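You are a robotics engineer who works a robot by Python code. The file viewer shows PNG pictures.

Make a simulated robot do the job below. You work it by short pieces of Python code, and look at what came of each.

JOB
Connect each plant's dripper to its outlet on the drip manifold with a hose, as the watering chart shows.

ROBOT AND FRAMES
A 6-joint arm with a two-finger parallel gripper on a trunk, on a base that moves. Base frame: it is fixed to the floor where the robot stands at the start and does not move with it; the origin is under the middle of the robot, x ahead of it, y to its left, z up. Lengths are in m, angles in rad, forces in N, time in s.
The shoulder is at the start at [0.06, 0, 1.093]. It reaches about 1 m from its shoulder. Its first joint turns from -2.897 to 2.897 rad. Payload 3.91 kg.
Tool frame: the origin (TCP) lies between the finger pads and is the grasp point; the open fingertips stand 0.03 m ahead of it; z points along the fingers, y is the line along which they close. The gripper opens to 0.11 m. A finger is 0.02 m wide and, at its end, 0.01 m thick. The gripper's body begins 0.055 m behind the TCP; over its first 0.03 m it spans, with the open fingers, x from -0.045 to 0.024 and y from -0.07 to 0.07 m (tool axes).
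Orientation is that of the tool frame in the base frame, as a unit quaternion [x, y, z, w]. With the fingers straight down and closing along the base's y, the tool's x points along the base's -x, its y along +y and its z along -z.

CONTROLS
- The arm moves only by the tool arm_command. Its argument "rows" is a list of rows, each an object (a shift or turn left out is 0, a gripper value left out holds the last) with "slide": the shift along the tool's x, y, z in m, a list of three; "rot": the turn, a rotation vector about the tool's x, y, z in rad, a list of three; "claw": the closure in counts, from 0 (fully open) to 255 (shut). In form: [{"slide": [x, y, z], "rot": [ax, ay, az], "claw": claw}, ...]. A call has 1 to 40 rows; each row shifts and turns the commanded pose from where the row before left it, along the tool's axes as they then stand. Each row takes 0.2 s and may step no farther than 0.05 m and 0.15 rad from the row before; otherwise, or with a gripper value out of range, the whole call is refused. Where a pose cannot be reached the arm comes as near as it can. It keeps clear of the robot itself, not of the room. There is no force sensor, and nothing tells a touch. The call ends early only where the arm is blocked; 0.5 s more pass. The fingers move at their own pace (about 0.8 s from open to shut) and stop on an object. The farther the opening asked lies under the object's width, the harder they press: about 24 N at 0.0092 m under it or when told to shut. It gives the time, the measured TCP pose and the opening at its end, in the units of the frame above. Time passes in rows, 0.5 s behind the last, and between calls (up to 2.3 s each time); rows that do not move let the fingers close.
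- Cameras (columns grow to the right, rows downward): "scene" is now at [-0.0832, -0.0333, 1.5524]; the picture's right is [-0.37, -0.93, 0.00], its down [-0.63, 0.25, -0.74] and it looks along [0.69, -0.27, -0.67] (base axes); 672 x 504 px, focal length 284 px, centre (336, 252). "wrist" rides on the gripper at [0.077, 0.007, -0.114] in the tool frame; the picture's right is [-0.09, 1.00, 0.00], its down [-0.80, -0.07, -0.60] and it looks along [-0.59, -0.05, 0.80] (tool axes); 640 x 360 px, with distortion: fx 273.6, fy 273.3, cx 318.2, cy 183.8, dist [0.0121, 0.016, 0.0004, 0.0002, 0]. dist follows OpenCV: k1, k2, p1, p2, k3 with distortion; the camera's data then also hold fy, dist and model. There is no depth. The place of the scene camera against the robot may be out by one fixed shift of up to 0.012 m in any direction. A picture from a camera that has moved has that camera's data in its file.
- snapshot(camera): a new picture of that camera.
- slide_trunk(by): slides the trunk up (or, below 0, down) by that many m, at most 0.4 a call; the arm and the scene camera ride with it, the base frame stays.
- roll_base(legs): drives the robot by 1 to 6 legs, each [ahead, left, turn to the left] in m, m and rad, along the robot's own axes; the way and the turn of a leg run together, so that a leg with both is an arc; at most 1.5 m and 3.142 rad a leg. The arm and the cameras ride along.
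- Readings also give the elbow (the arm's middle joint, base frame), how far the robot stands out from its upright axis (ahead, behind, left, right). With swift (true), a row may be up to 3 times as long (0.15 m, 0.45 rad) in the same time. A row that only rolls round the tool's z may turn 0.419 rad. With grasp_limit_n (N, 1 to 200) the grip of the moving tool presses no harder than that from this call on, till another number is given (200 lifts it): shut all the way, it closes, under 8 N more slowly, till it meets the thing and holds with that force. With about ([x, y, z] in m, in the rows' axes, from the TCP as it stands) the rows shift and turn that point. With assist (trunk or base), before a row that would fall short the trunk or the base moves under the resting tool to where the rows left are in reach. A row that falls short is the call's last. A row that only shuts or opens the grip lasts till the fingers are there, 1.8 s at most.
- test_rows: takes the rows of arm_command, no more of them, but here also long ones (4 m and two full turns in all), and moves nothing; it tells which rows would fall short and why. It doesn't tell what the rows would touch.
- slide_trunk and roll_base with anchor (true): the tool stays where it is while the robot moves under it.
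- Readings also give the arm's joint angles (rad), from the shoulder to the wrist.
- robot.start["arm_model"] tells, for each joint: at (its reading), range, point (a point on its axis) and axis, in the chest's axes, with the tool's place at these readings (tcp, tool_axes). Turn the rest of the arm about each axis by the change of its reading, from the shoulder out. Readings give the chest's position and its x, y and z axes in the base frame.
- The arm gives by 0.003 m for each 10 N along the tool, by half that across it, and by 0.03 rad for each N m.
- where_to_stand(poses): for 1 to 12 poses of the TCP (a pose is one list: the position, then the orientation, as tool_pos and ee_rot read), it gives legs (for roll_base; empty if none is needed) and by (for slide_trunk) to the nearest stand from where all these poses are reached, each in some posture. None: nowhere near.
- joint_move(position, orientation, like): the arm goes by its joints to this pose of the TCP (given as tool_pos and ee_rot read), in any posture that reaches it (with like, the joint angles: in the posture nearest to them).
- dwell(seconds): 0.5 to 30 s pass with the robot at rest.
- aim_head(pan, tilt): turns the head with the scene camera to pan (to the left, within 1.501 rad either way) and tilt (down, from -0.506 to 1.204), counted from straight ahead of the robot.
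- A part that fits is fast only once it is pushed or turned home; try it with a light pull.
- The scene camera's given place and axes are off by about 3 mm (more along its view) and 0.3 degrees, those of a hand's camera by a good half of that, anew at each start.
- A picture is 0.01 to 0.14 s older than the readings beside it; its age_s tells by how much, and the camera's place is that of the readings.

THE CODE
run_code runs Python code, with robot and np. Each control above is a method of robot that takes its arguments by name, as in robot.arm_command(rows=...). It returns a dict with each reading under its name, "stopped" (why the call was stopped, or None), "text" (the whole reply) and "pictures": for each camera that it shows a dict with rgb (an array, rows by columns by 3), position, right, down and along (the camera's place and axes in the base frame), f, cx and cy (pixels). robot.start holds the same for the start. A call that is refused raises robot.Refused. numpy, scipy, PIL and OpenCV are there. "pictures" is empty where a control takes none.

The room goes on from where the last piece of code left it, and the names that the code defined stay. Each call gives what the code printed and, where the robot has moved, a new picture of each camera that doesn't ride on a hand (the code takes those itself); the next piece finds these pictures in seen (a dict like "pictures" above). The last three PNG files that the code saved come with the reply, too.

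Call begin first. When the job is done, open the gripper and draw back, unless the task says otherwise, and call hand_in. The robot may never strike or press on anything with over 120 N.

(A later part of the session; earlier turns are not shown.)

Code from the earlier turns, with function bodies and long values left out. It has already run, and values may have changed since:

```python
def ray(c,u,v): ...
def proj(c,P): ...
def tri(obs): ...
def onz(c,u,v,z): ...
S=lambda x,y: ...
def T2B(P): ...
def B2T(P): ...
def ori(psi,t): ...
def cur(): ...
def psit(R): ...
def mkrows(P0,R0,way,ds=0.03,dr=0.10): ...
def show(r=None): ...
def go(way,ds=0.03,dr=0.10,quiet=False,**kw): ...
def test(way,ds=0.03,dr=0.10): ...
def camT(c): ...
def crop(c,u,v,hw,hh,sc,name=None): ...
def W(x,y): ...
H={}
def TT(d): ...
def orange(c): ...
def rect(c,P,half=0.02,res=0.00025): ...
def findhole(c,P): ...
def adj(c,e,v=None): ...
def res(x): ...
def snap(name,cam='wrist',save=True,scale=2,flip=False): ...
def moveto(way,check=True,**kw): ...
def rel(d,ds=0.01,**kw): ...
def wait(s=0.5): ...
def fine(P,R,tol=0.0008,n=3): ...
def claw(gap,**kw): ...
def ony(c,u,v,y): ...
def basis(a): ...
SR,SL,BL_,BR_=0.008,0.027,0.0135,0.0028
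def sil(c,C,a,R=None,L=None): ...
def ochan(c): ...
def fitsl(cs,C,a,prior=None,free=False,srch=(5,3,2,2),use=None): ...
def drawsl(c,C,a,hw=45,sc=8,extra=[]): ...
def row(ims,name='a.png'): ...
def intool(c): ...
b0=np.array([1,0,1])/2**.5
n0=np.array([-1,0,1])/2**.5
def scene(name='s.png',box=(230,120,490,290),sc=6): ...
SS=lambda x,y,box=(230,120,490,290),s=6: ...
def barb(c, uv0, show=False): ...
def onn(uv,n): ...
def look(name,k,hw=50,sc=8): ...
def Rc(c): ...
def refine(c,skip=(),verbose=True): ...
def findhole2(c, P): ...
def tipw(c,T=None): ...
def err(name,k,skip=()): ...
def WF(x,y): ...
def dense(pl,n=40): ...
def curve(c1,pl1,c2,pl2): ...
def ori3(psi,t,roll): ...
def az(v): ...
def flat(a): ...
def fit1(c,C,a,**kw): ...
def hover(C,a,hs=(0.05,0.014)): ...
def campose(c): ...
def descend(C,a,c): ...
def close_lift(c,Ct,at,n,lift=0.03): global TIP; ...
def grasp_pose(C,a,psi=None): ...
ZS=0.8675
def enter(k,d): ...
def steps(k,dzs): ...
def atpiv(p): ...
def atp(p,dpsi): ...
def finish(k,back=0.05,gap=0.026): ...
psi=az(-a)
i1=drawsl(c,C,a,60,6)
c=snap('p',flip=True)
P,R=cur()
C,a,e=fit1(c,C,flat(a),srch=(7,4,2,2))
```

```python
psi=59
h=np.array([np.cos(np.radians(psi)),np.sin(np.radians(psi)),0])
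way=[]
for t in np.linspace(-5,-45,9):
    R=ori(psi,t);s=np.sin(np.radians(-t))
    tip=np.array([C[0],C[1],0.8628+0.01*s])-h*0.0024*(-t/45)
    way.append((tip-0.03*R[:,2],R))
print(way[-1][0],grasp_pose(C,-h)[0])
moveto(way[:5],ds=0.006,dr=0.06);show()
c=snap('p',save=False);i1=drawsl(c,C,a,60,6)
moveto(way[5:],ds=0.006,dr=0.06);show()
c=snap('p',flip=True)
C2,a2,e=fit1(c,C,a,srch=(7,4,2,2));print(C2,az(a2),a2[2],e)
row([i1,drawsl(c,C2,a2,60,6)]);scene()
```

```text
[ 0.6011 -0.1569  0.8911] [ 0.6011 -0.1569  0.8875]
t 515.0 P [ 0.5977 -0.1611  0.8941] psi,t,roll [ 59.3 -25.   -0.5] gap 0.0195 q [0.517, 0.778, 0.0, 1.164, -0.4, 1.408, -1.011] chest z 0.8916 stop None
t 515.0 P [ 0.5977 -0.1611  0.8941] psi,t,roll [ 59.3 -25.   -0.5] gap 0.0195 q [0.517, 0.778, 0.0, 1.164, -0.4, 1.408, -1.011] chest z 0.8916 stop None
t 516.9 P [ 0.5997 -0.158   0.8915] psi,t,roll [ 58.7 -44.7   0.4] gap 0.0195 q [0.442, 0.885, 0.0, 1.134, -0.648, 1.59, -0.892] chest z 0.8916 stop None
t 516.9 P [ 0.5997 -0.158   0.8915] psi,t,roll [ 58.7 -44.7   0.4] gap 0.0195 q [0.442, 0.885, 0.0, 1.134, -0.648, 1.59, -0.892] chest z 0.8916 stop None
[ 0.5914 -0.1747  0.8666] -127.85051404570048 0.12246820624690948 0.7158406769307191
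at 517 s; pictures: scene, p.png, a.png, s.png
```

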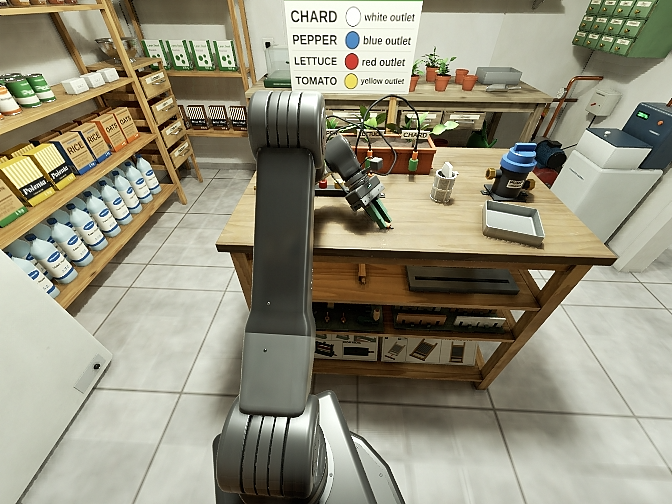

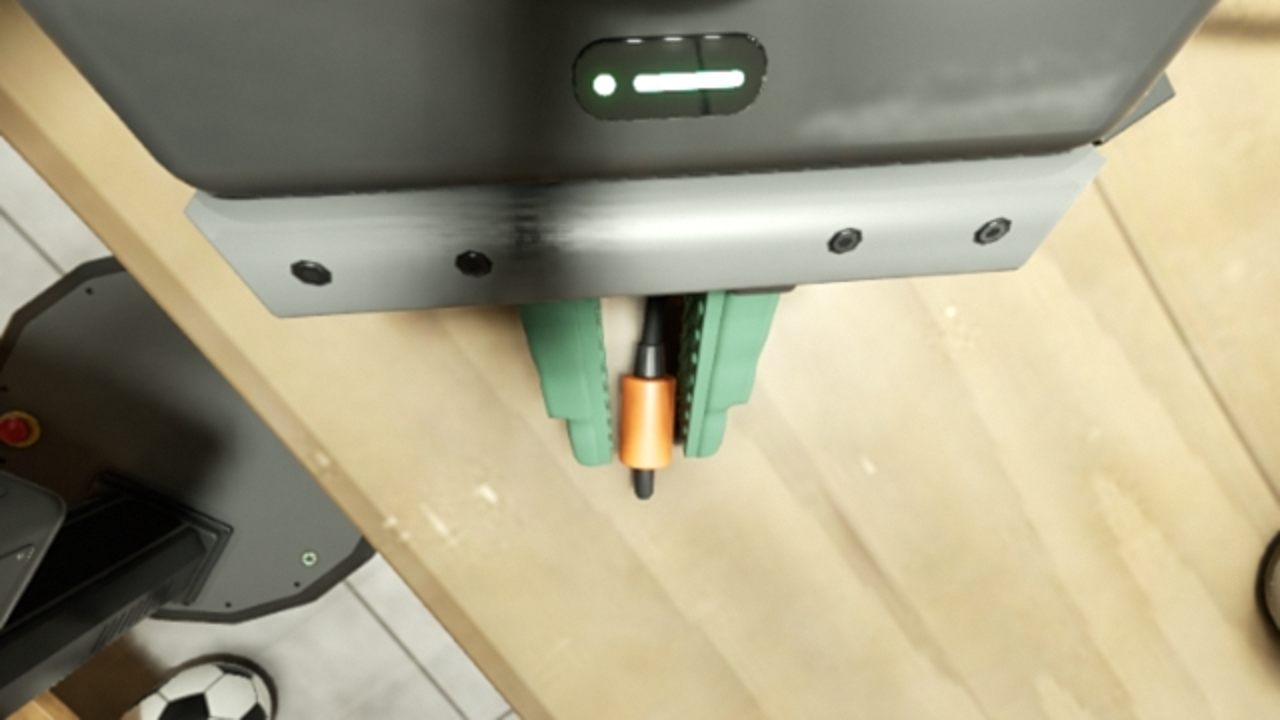

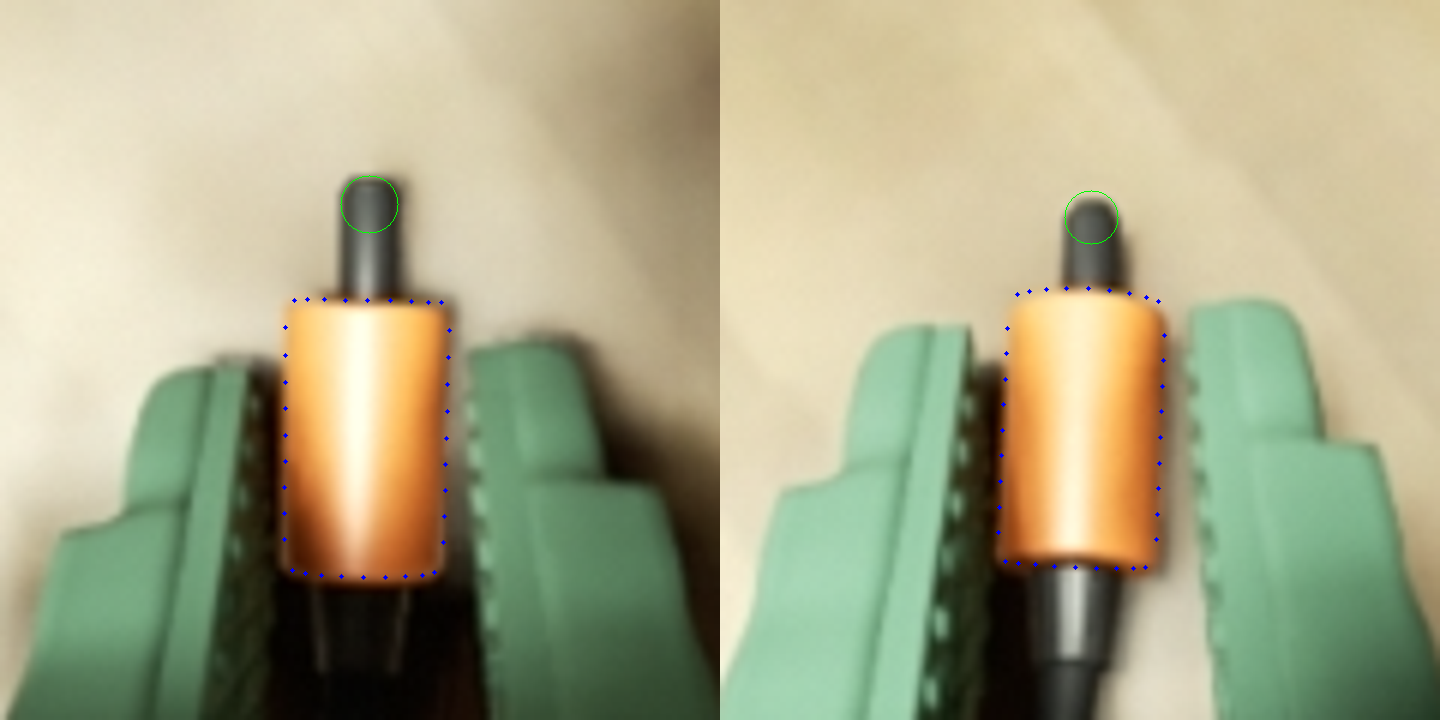

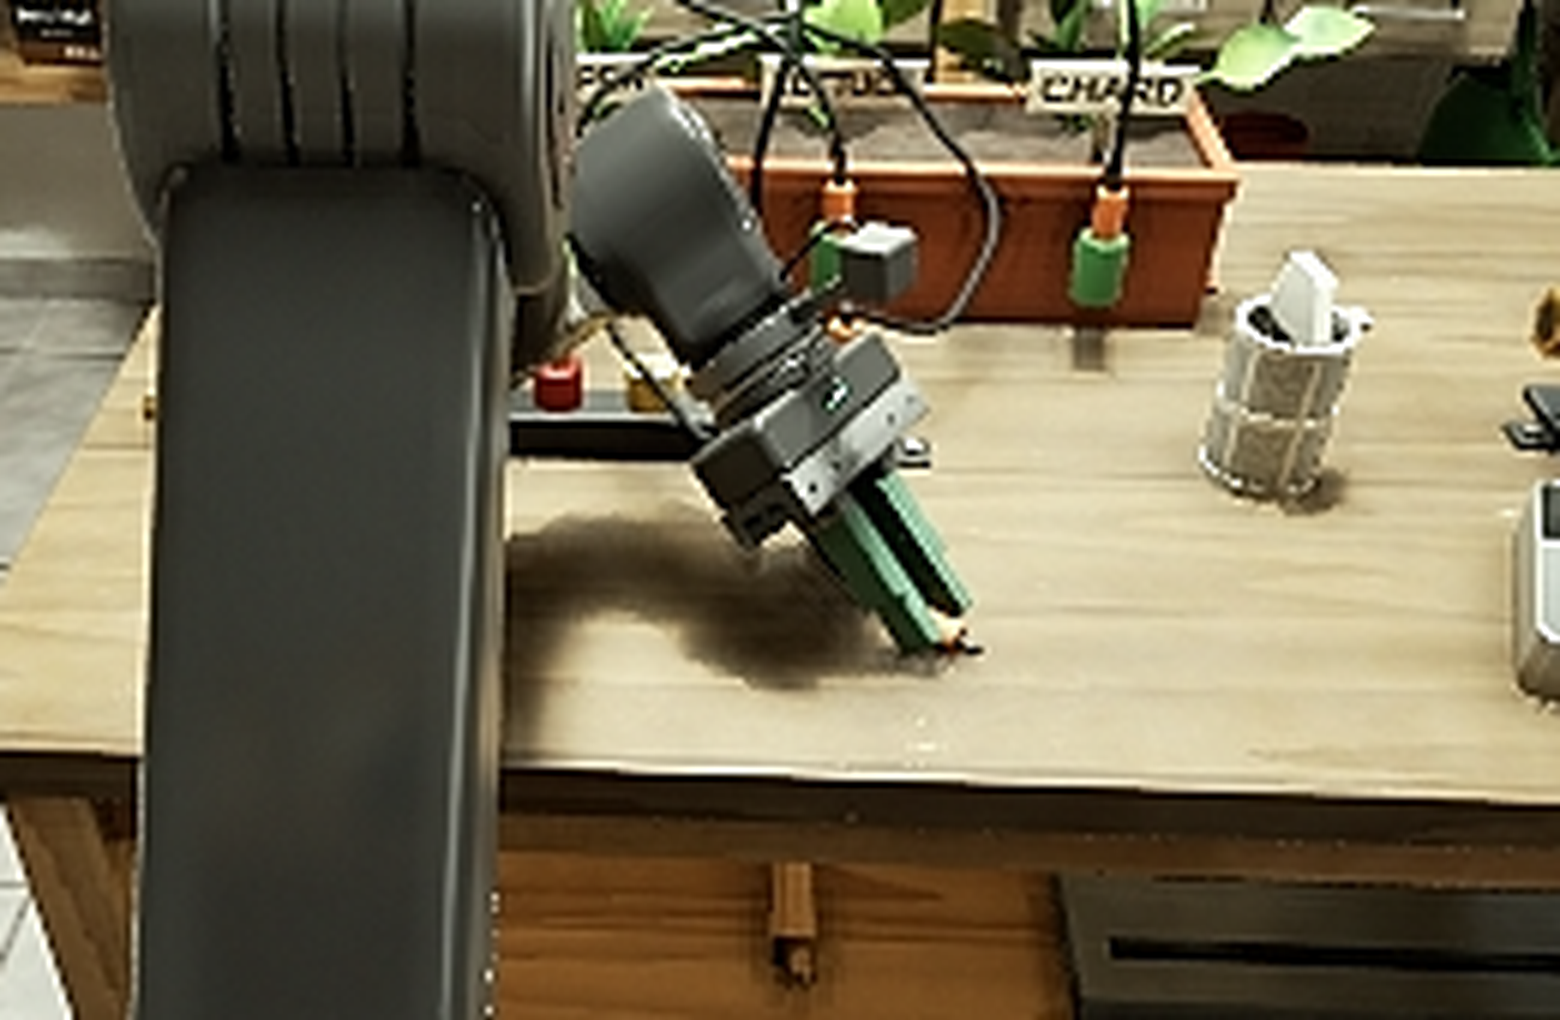

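```python
rel([0,0,-0.0037],ds=0.002);show()
c=snap('pa',save=False)
Ct,at,e=fitsl([intool(c)],0.017*b0+0.021*n0,b0,prior=lambda C,a:[(C@n0-0.021)/0.002,a@n0/0.03])
zz=(campose(c)[0][2]+cur()[0][2])/2
print('b,n,y',Ct@b0,Ct@n0,Ct[1],'tilt',at@n0,at[1],'n by height',zz-ZS,e)
claw(0.0);c6=snap('pb',save=False)
rel([0,0,0.025],ds=0.006);c7=snap('pc',save=False)
for cc in(c,c6,c7):
    x=barb(cc,(315,112));Pt=onn(x[:2],0.020);print('barb px',x[:4],'b',Pt@b0,'y',Pt[1])
TIP=Pt+b0*BR_
C7,a7,e=fitsl([intool(c7)],Ct,b0,prior=lambda C,a:[(C@n0-0.0205)/0.002,a@n0/0.05]);print('held',C7@b0,C7@n0,C7[1],a7@n0,a7[1],e)
row([drawsl(intool(cc),Ct,at,50,6,[Pt]) for cc in(c,c6,c7)]);scene();show()
```

```text
t 517.7 P [ 0.5991 -0.158   0.8891] psi,t,roll [ 58.7 -44.8   0.3] gap 0.0195 q [0.443, 0.887, 0.0, 1.138, -0.649, 1.583, -0.888] chest z 0.8917 stop None
t 517.7 P [ 0.5991 -0.158   0.8891] psi,t,roll [ 58.7 -44.8   0.3] gap 0.0195 q [0.443, 0.887, 0.0, 1.138, -0.649, 1.583, -0.888] chest z 0.8917 stop None
b,n,y 0.018221333748566732 0.02322557629341786 0.00011851845965186653 tilt -0.09157865052156239 0.11042481276521206 n by height 0.02132386475566095 0.49071380098284717
t 518.4 P [ 0.5995 -0.158   0.889 ] psi,t,roll [ 58.7 -44.8   0.3] gap 0.0148 q [0.443, 0.888, 0.0, 1.138, -0.651, 1.585, -0.887] chest z 0.8917 stop None
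t 520.0 P [ 0.6001 -0.1573  0.9132] psi,t,roll [ 58.6 -44.8   0.5] gap 0.0148 q [0.442, 0.864, 0.0, 1.107, -0.649, 1.628, -0.922] chest z 0.8916 stop None
barb px [318.2764 115.1451   5.2933   0.2222] b 0.03854979186364726 y 0.002862842491898945
barb px [314.6655 113.5378   5.3702   0.3509] b 0.0397549478945101 y 0.0007484650338167673
barb px [314.5139 112.8986   4.884    0.0635] b 0.040167872757202364 y 0.000681154373151853
held 0.02083050447916037 0.027340867346190283 0.0002480266750576017 -0.059651149588641095 0.004457075748594738 0.5832864408960416
t 520.0 P [ 0.6001 -0.1573  0.9132] psi,t,roll [ 58.6 -44.8   0.5] gap 0.0148 q [0.442, 0.864, 0.0, 1.107, -0.649, 1.628, -0.922] chest z 0.8916 stop None
at 520 s; pictures: scene, a.png, s.png
```

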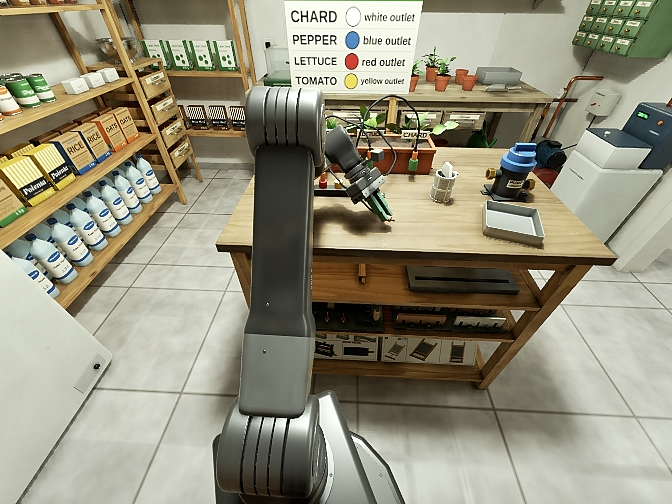

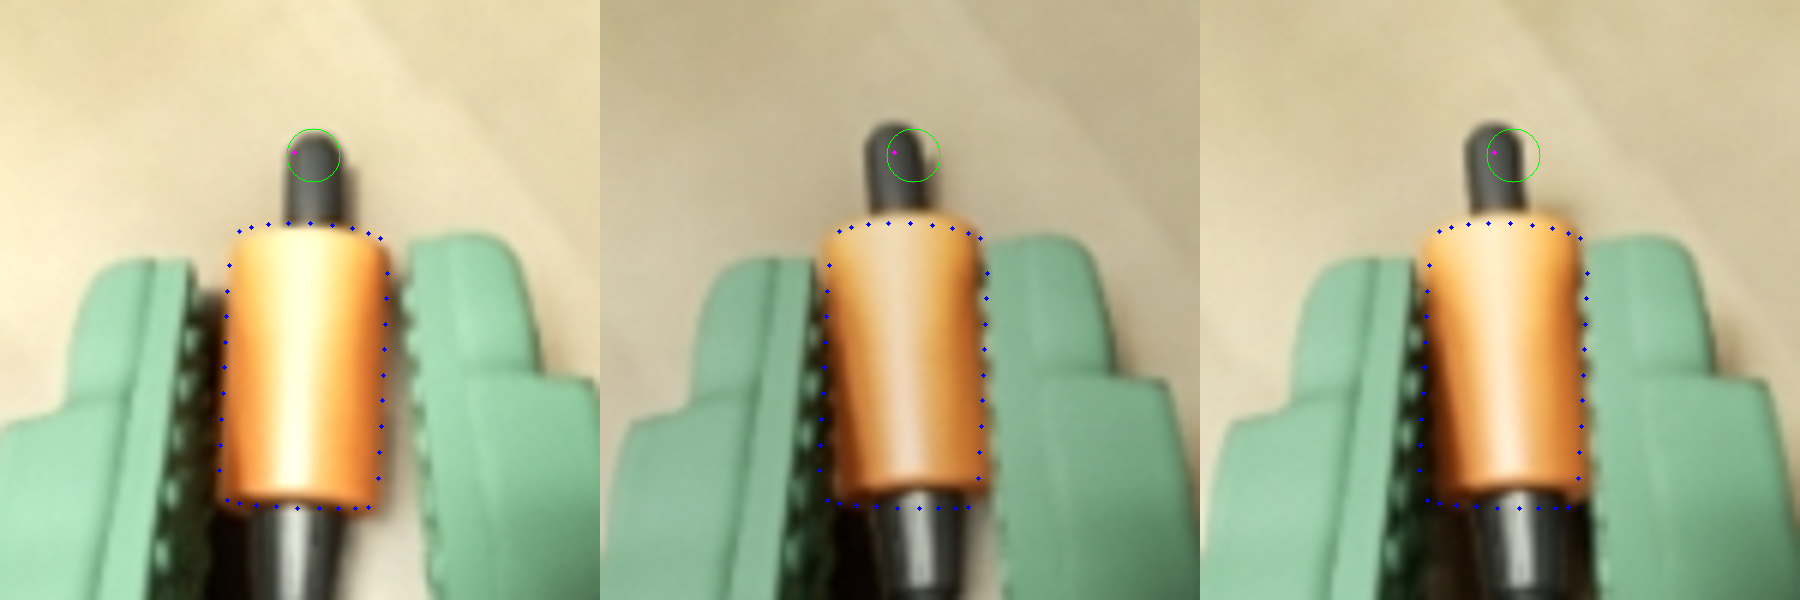

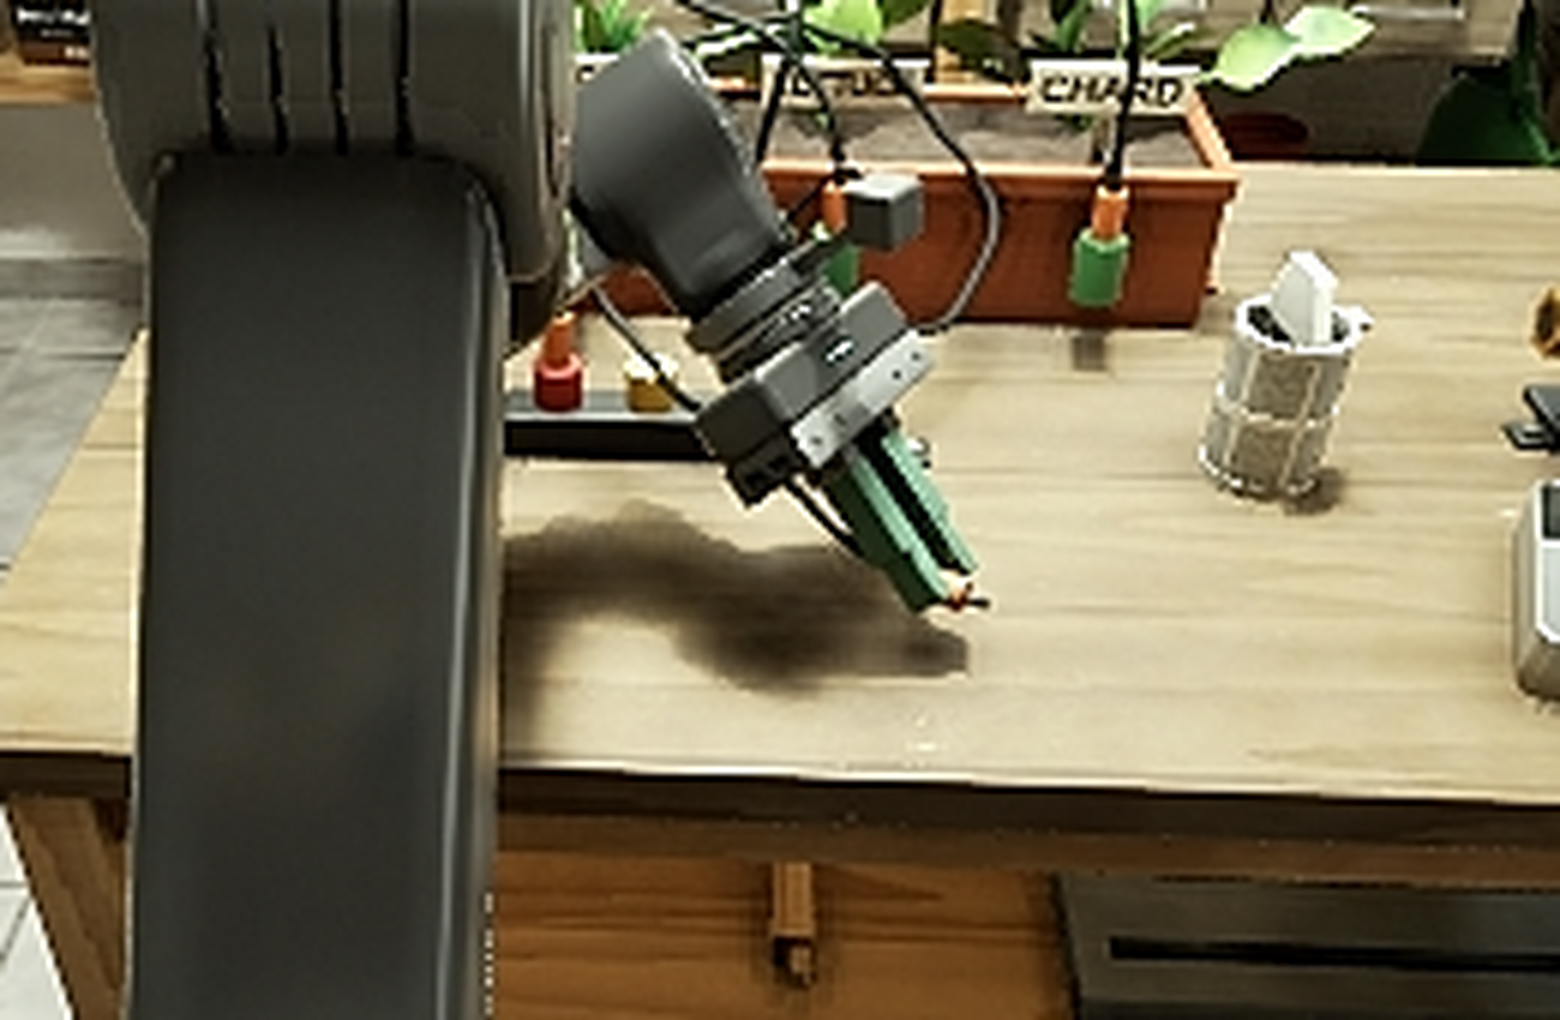

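```python
x=barb(c7,(315,112));TIP=onn(x[:2],0.0207)+b0*BR_;print(TIP,TIP@b0,TIP@n0)
k='yellow';Ri=ori(0,45);Pi=H[k]-Ri@TIP;print(Pi)
moveto([(np.array([0.61,-0.14,0.965]),ori(58,-40)),(np.array([0.63,-0.11,0.985]),ori(55,-15)),(np.array([0.665,-0.075,0.99]),ori(35,25))],ds=0.012,dr=0.08);show()
scene('s1.png',box=(230,80,490,250),sc=5)
moveto([(np.array([0.69,-0.045,0.985]),ori(10,45))],ds=0.012,dr=0.08);show()
c=snap('w',flip=True);print(barb(c,(315,112))[:4])
scene(box=(230,80,490,250),sc=5)
```

```text
[0.016  0.0006 0.0452] 0.043267842090459224 0.020699999999999996
[ 0.7391 -0.0323  0.9537]
t 524.6 P [ 0.6658 -0.0763  0.9885] psi,t,roll [35.  25.1 -0.1] gap 0.0148 q [0.592, 0.604, 0.0, 1.049, 0.325, 1.183, -0.852] chest z 0.8916 stop None
t 524.6 P [ 0.6658 -0.0763  0.9885] psi,t,roll [35.  25.1 -0.1] gap 0.0148 q [0.592, 0.604, 0.0, 1.049, 0.325, 1.183, -0.852] chest z 0.8916 stop None
t 526.5 P [ 0.6893 -0.0437  0.9866] psi,t,roll [10.4 44.9 -0.5] gap 0.0148 q [0.494, 0.508, 0.0, 1.321, 0.316, 0.564, -0.45] chest z 0.8916 stop None
t 526.5 P [ 0.6893 -0.0437  0.9866] psi,t,roll [10.4 44.9 -0.5] gap 0.0148 q [0.494, 0.508, 0.0, 1.321, 0.316, 0.564, -0.45] chest z 0.8916 stop None
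[315.1402 119.4839  10.2279   0.06  ]
at 526 s; pictures: scene, s1.png, w.png, s.png
```

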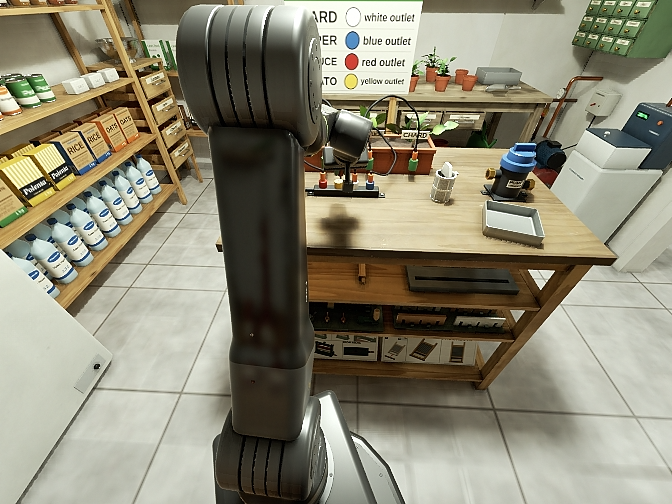

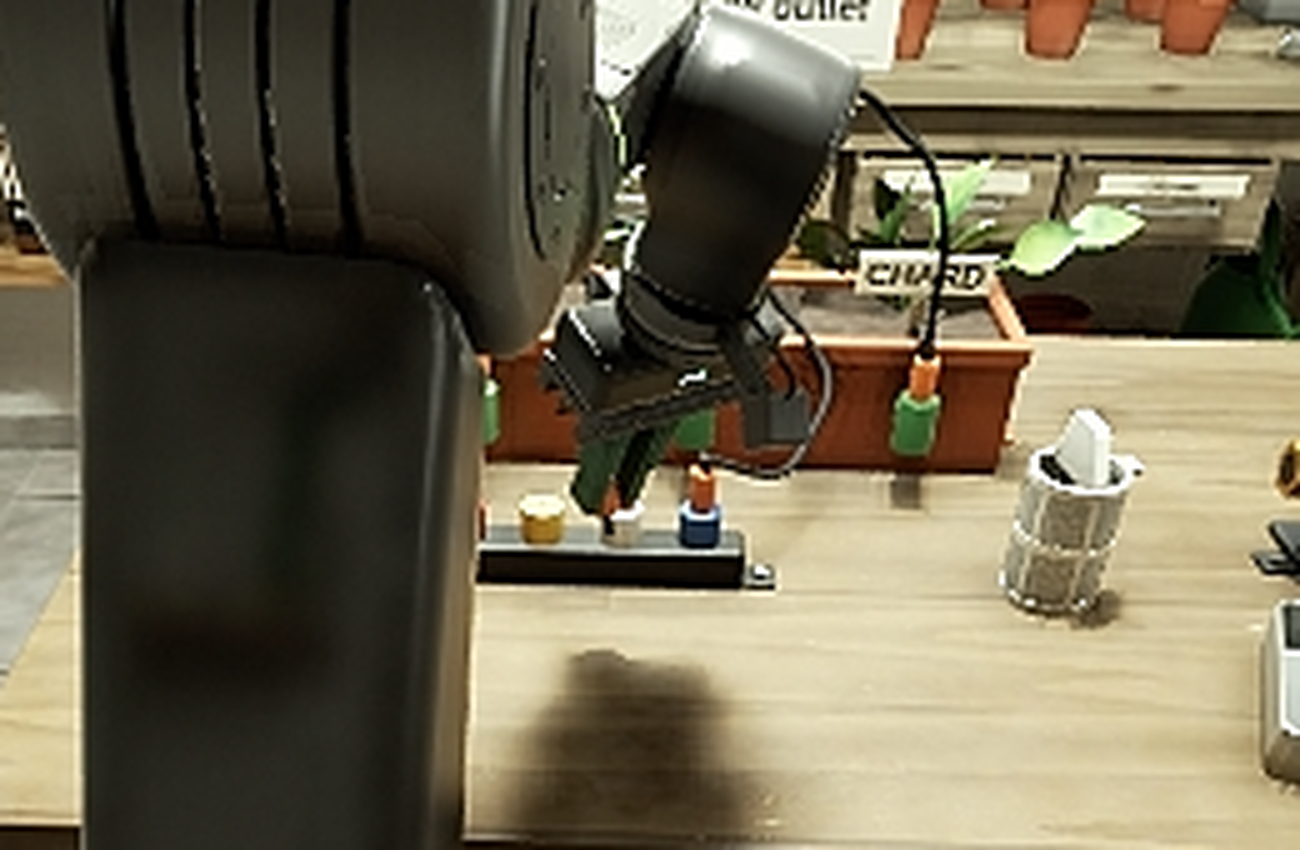

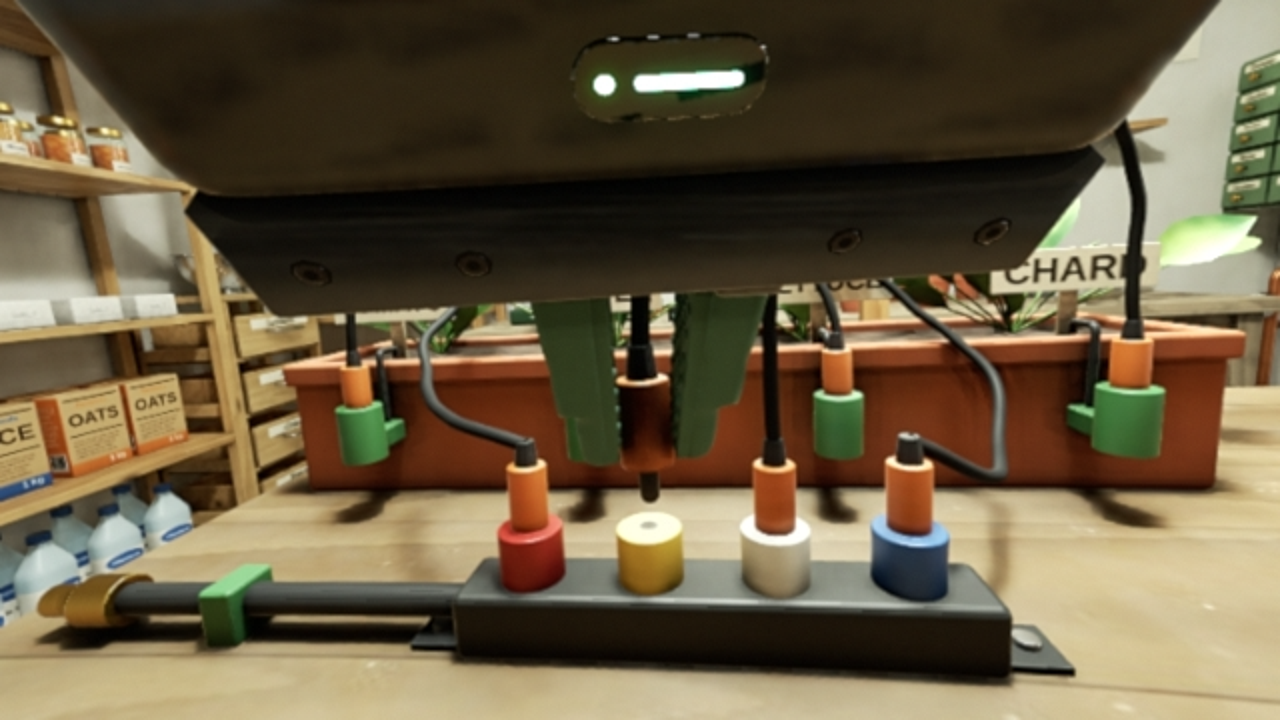

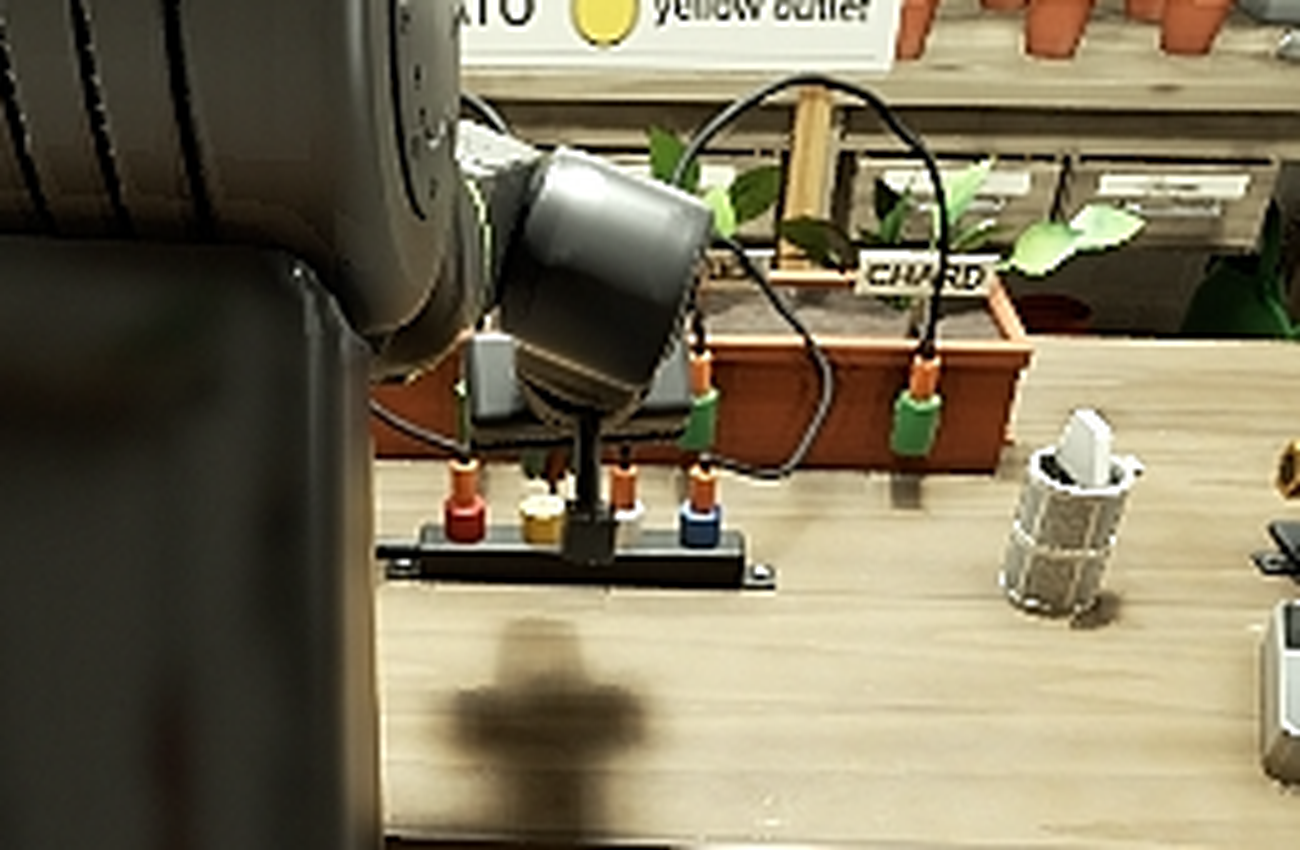

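```python
moveto([(Pi+[0,0,0.03],Ri)],ds=0.008);i0=look('i0',k);err('i0',k)
moveto([(Pi+[0,0,0.009],Ri)],ds=0.006);i1=look('i1',k);d=err('i1',k)
row([i0,i1]);show()
```

```text
t 528.5 P [ 0.7395 -0.0336  0.9838] psi,t,roll [-0.3 45.4  0.3] gap 0.0148 q [0.415, 0.607, 0.0, 1.243, -0.023, 0.499, 0.037] chest z 0.8916 stop None
holes ['yellow'] res [0.1 0.1] shift mm [0.3 0.5 0.5]
tip-hole mm [ 0.4 -1.4 29.6]
t 529.8 P [ 0.74   -0.0303  0.9605] psi,t,roll [ 0.3 44.7  0.3] gap 0.0148 q [0.415, 0.632, 0.0, 1.265, -0.012, 0.464, 0.021] chest z 0.8916 stop None
holes [] res [] shift mm [0. 0. 0.]
tip-hole mm [0.6 0.2 6.9]
t 529.8 P [ 0.74   -0.0303  0.9605] psi,t,roll [ 0.3 44.7  0.3] gap 0.0148 q [0.415, 0.632, 0.0, 1.265, -0.012, 0.464, 0.021] chest z 0.8916 stop None
at 530 s; pictures: scene, a.png
```

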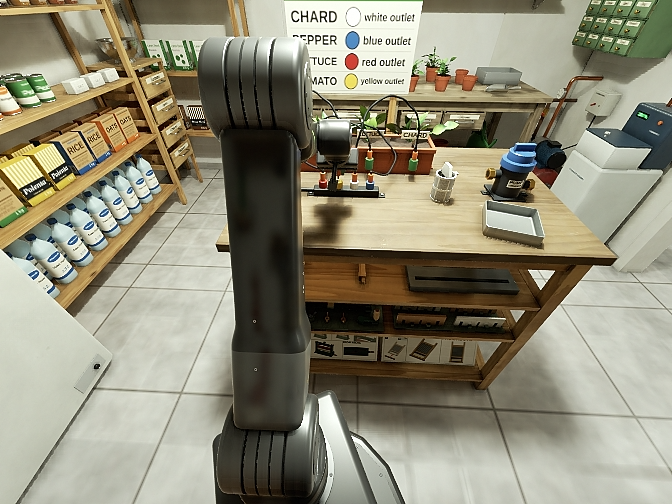

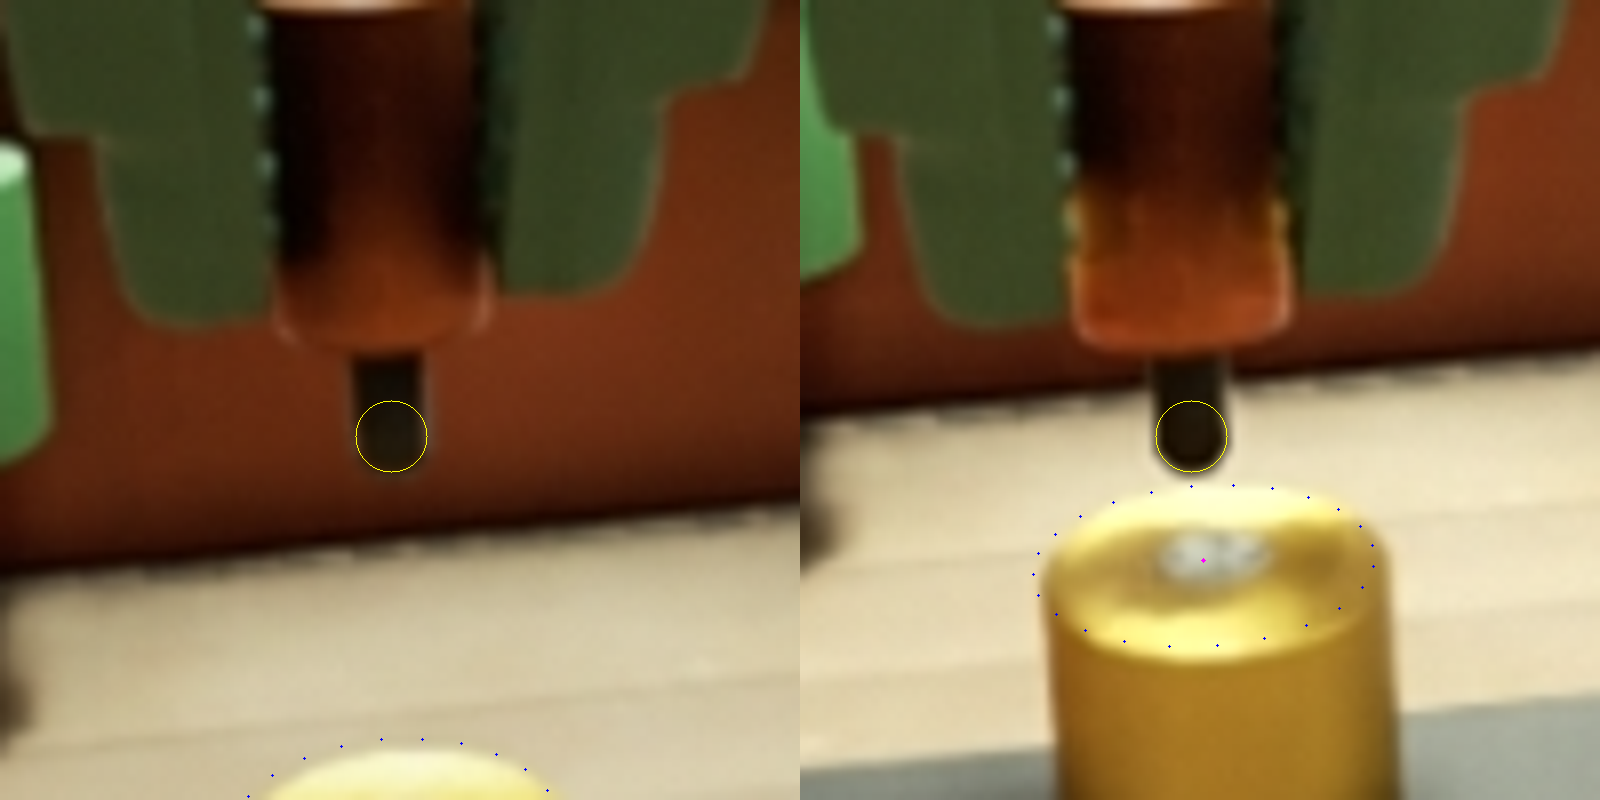

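```python
rel([-0.0006,-0.0012,-0.0042],ds=0.002);i2=look('i2',k);d=err('i2',k)
row([i2]);show()
```

```text
t 530.7 P [ 0.7385 -0.0326  0.9569] psi,t,roll [ 0.4 44.7  0.3] gap 0.0148 q [0.417, 0.634, 0.0, 1.272, -0.01, 0.456, 0.017] chest z 0.8916 stop None
holes ['yellow'] res [-0.1  0.1] shift mm [ 0.4 -1.4  1.6]
tip-hole mm [ 0.1 -1.3  5.8]
t 530.7 P [ 0.7385 -0.0326  0.9569] psi,t,roll [ 0.4 44.7  0.3] gap 0.0148 q [0.417, 0.634, 0.0, 1.272, -0.01, 0.456, 0.017] chest z 0.8916 stop None
at 531 s; pictures: scene, a.png
```

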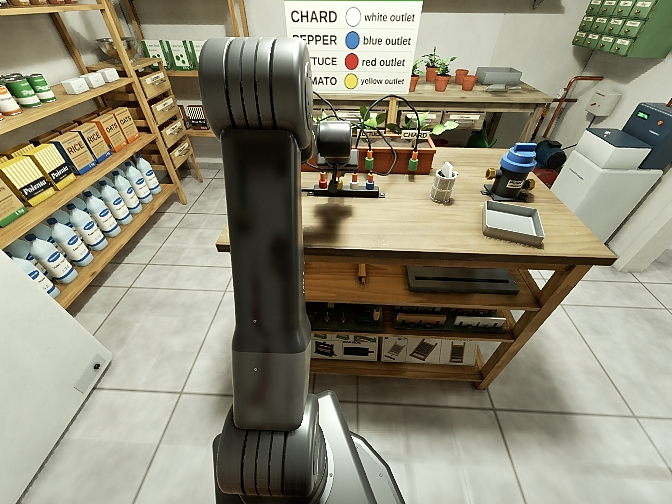

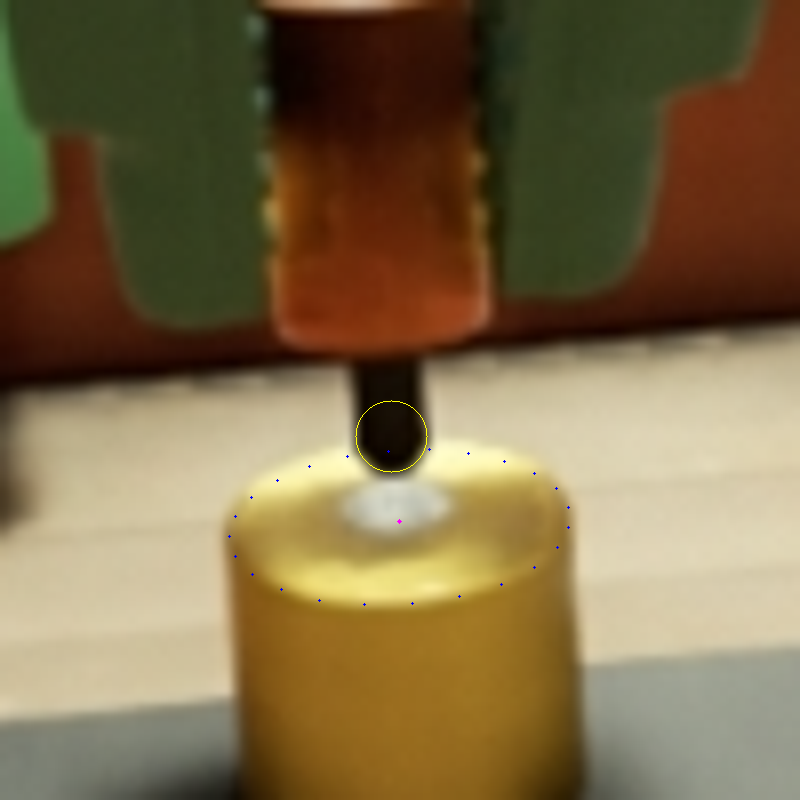

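```python
rel([0.0003,0,-0.0085],ds=0.002);i3=look('i3',k,45,7);err('i3',k,[k])
row([i3]);show()
```

```text
t 532.0 P [ 0.7409 -0.0329  0.9499] psi,t,roll [ 0.3 44.8  0.2] gap 0.0148 q [0.417, 0.642, 0.0, 1.278, -0.007, 0.436, 0.014] chest z 0.8917 stop None
holes [] res [] shift mm [0. 0. 0.]
tip-hole mm [ 0.6 -0.3 -3.5]
t 532.0 P [ 0.7409 -0.0329  0.9499] psi,t,roll [ 0.3 44.8  0.2] gap 0.0148 q [0.417, 0.642, 0.0, 1.278, -0.007, 0.436, 0.014] chest z 0.8917 stop None
at 532 s; pictures: scene, a.png
```

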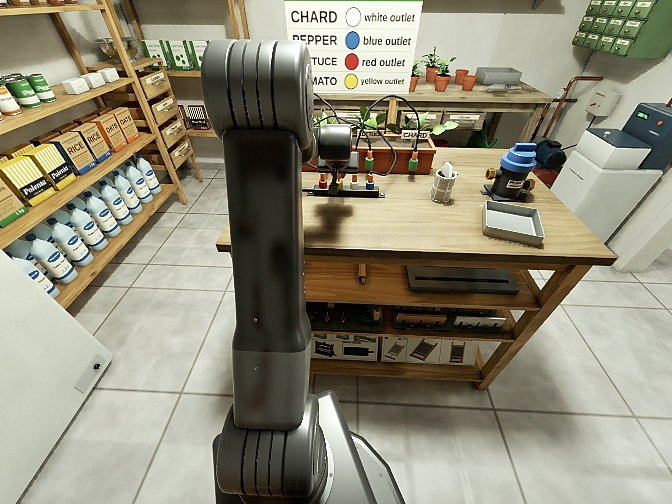

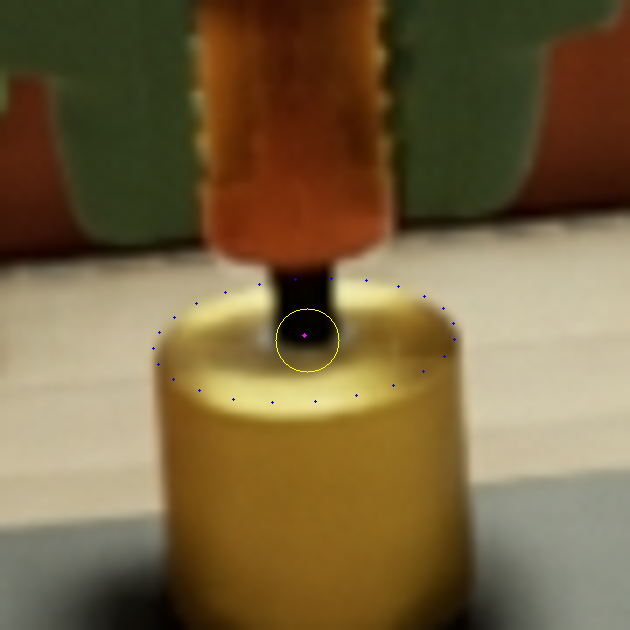

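```python
steps(k,[-0.007,-0.005,-0.004]);show()
```

```text
t 533.0 P [ 0.7407 -0.0323  0.9452] psi,t,roll [ 0.2 45.3  0.3] gap 0.0148 q [0.417, 0.646, 0.0, 1.292, -0.005, 0.41, 0.014] chest z 0.8917 stop None
holes [] res [] shift mm [0. 0. 0.]
tip-hole mm [ 0.6 -1.3 -8.7]
t 534.0 P [ 0.7389 -0.0315  0.9423] psi,t,roll [ 0.2 45.5  0.2] gap 0.0148 q [0.417, 0.649, 0.0, 1.299, -0.007, 0.398, 0.014] chest z 0.8916 stop None
holes [] res [] shift mm [0. 0. 0.]
tip-hole mm [  0.7  -0.9 -11.8]
t 534.7 P [ 0.7391 -0.033   0.9401] psi,t,roll [ 0.3 45.7  0.2] gap 0.0148 q [0.417, 0.653, 0.0, 1.302, -0.009, 0.389, 0.014] chest z 0.8916 stop None
holes [] res [] shift mm [0. 0. 0.]
tip-hole mm [ -0.6  -0.4 -13.4]
t 534.7 P [ 0.7391 -0.033   0.9401] psi,t,roll [ 0.3 45.7  0.2] gap 0.0148 q [0.417, 0.653, 0.0, 1.302, -0.009, 0.389, 0.014] chest z 0.8916 stop None
at 535 s; pictures: scene, a.png
```

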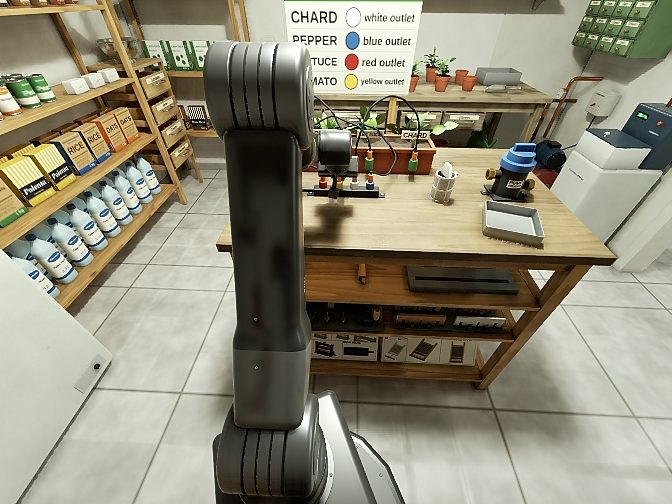

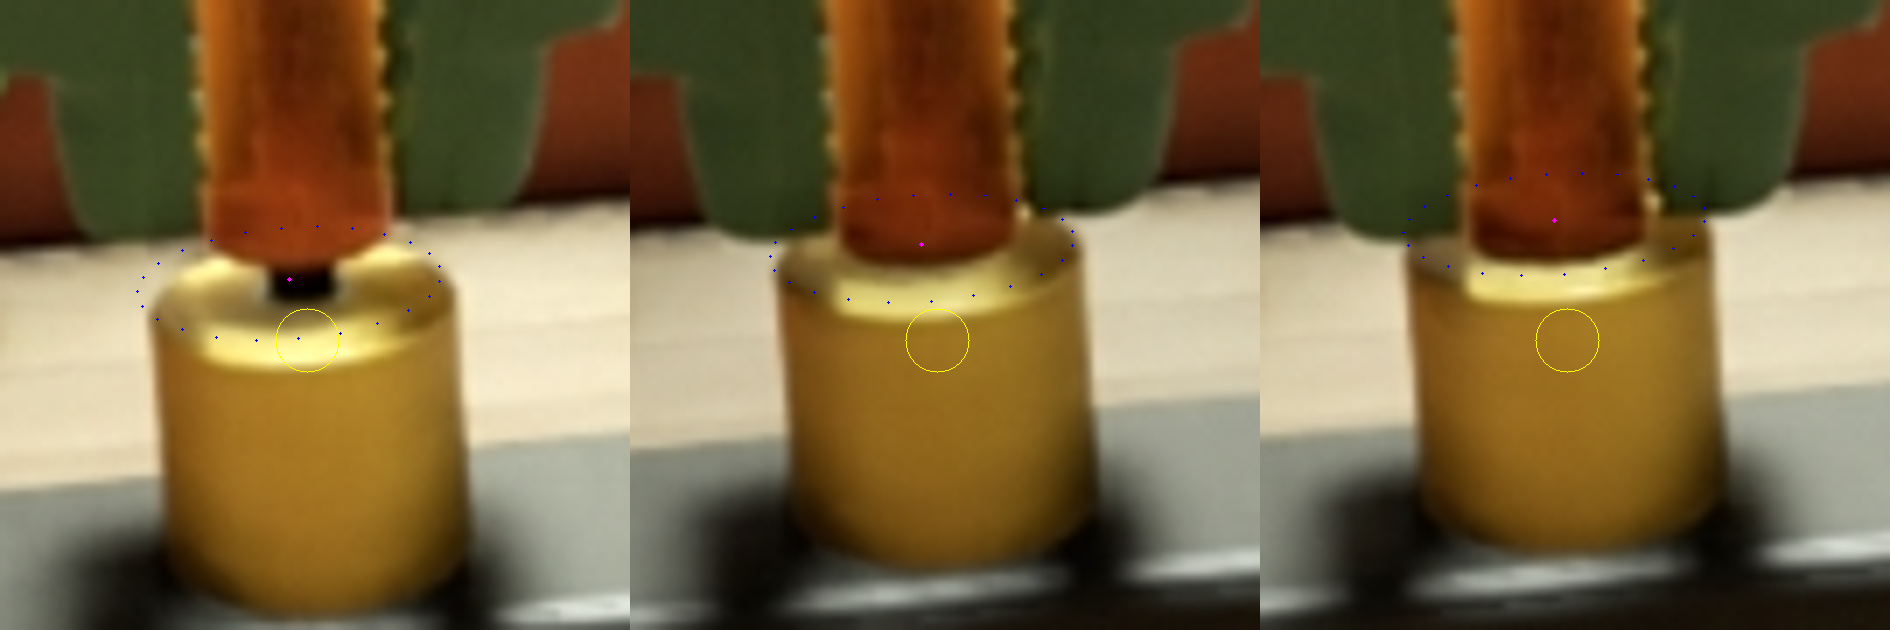

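```python
i0=look('i4',k,45,7)
rel([0,0,-0.002],ds=0.002);i1=look('i5',k,45,7);err('i5',k,[k]);row([i0,i1]);show()
```

```text
t 535.3 P [ 0.7389 -0.033   0.94  ] psi,t,roll [ 0.2 46.   0.1] gap 0.0148 q [0.417, 0.653, 0.0, 1.306, -0.009, 0.38, 0.016] chest z 0.8916 stop None
holes [] res [] shift mm [0. 0. 0.]
tip-hole mm [  1.3   0.5 -12.6]
t 535.3 P [ 0.7389 -0.033   0.94  ] psi,t,roll [ 0.2 46.   0.1] gap 0.0148 q [0.417, 0.653, 0.0, 1.306, -0.009, 0.38, 0.016] chest z 0.8916 stop None
at 535 s; pictures: scene, a.png
```

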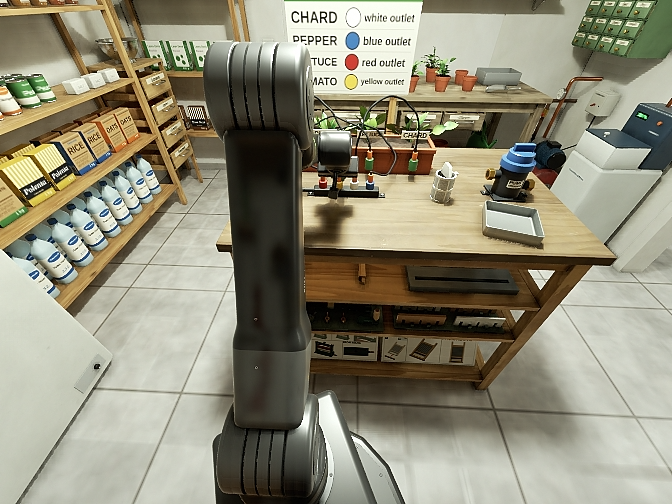

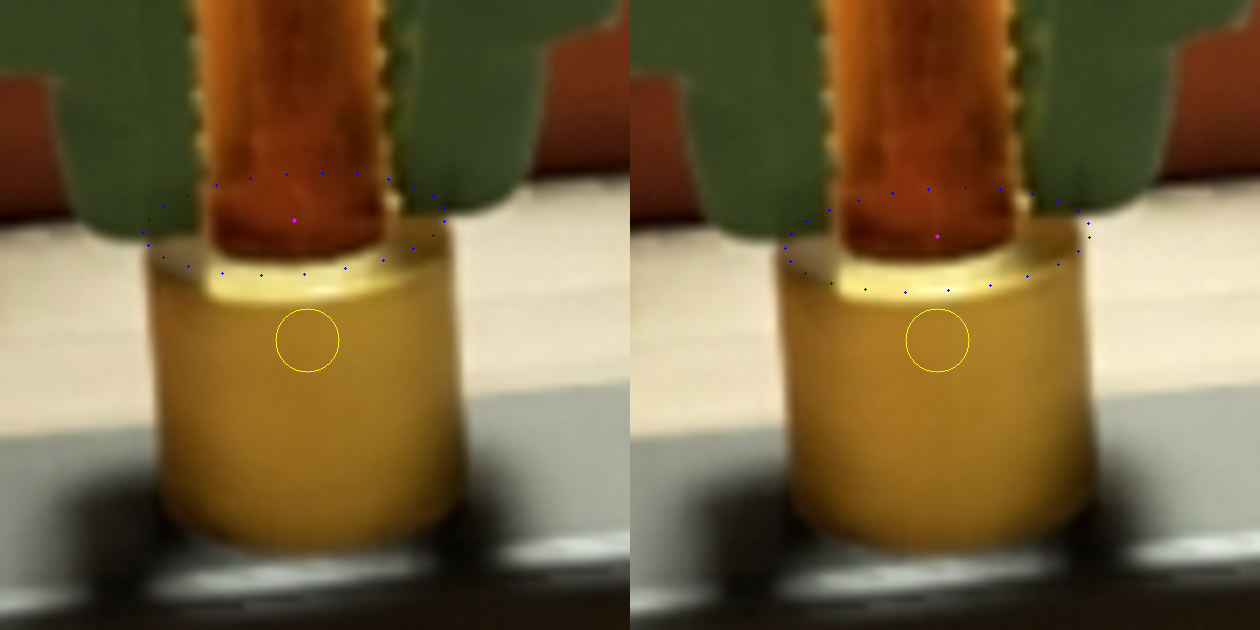

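```python
rel([0,0,0.0025],ds=0.003)
finish(k);show()
c=snap('w',flip=True)
```

```text
t 535.7 P [ 0.7389 -0.033   0.94  ] psi,t,roll [ 0.2 45.9  0.1] gap 0.0148 q [0.417, 0.651, 0.0, 1.306, -0.009, 0.382, 0.016] chest z 0.8915 stop None
t 536.7 P [ 0.7407 -0.0326  0.9405] psi,t,roll [ 0.3 44.6  0.3] gap 0.0148 q [0.417, 0.651, 0.0, 1.29, -0.005, 0.422, 0.014] chest z 0.8931 stop None
holes [] res [] shift mm [0. 0. 0.]
tip-hole mm [ -0.6   0.7 -12.2]
t 537.7 P [ 0.7402 -0.0326  0.9401] psi,t,roll [ 0.3 45.5  0.2] gap 0.0148 q [0.417, 0.653, 0.0, 1.299, -0.007, 0.396, 0.014] chest z 0.8932 stop None
holes [] res [] shift mm [0. 0. 0.]
tip-hole mm [  0.8  -0.1 -13.2]
t 538.3 P [ 0.7404 -0.0326  0.9402] psi,t,roll [ 0.1 45.1  0.2] gap 0.0148 q [0.417, 0.651, 0.0, 1.295, -0.007, 0.407, 0.016] chest z 0.8909 stop None
t 539.4 P [ 0.739  -0.0328  0.9404] psi,t,roll [ 0.4 44.9  0.3] gap 0.0258 q [0.419, 0.649, 0.0, 1.295, -0.005, 0.412, 0.012] chest z 0.8911 stop None
t 541.7 P [ 0.6891 -0.0321  0.9598] psi,t,roll [ 0.4 44.9  0.3] gap 0.0258 q [0.415, 0.527, 0.0, 1.436, -0.012, 0.394, 0.021] chest z 0.8911 stop None
t 541.7 P [ 0.6891 -0.0321  0.9598] psi,t,roll [ 0.4 44.9  0.3] gap 0.0258 q [0.415, 0.527, 0.0, 1.436, -0.012, 0.394, 0.021] chest z 0.8911 stop None
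at 542 s; pictures: scene, a.png, w.png
```

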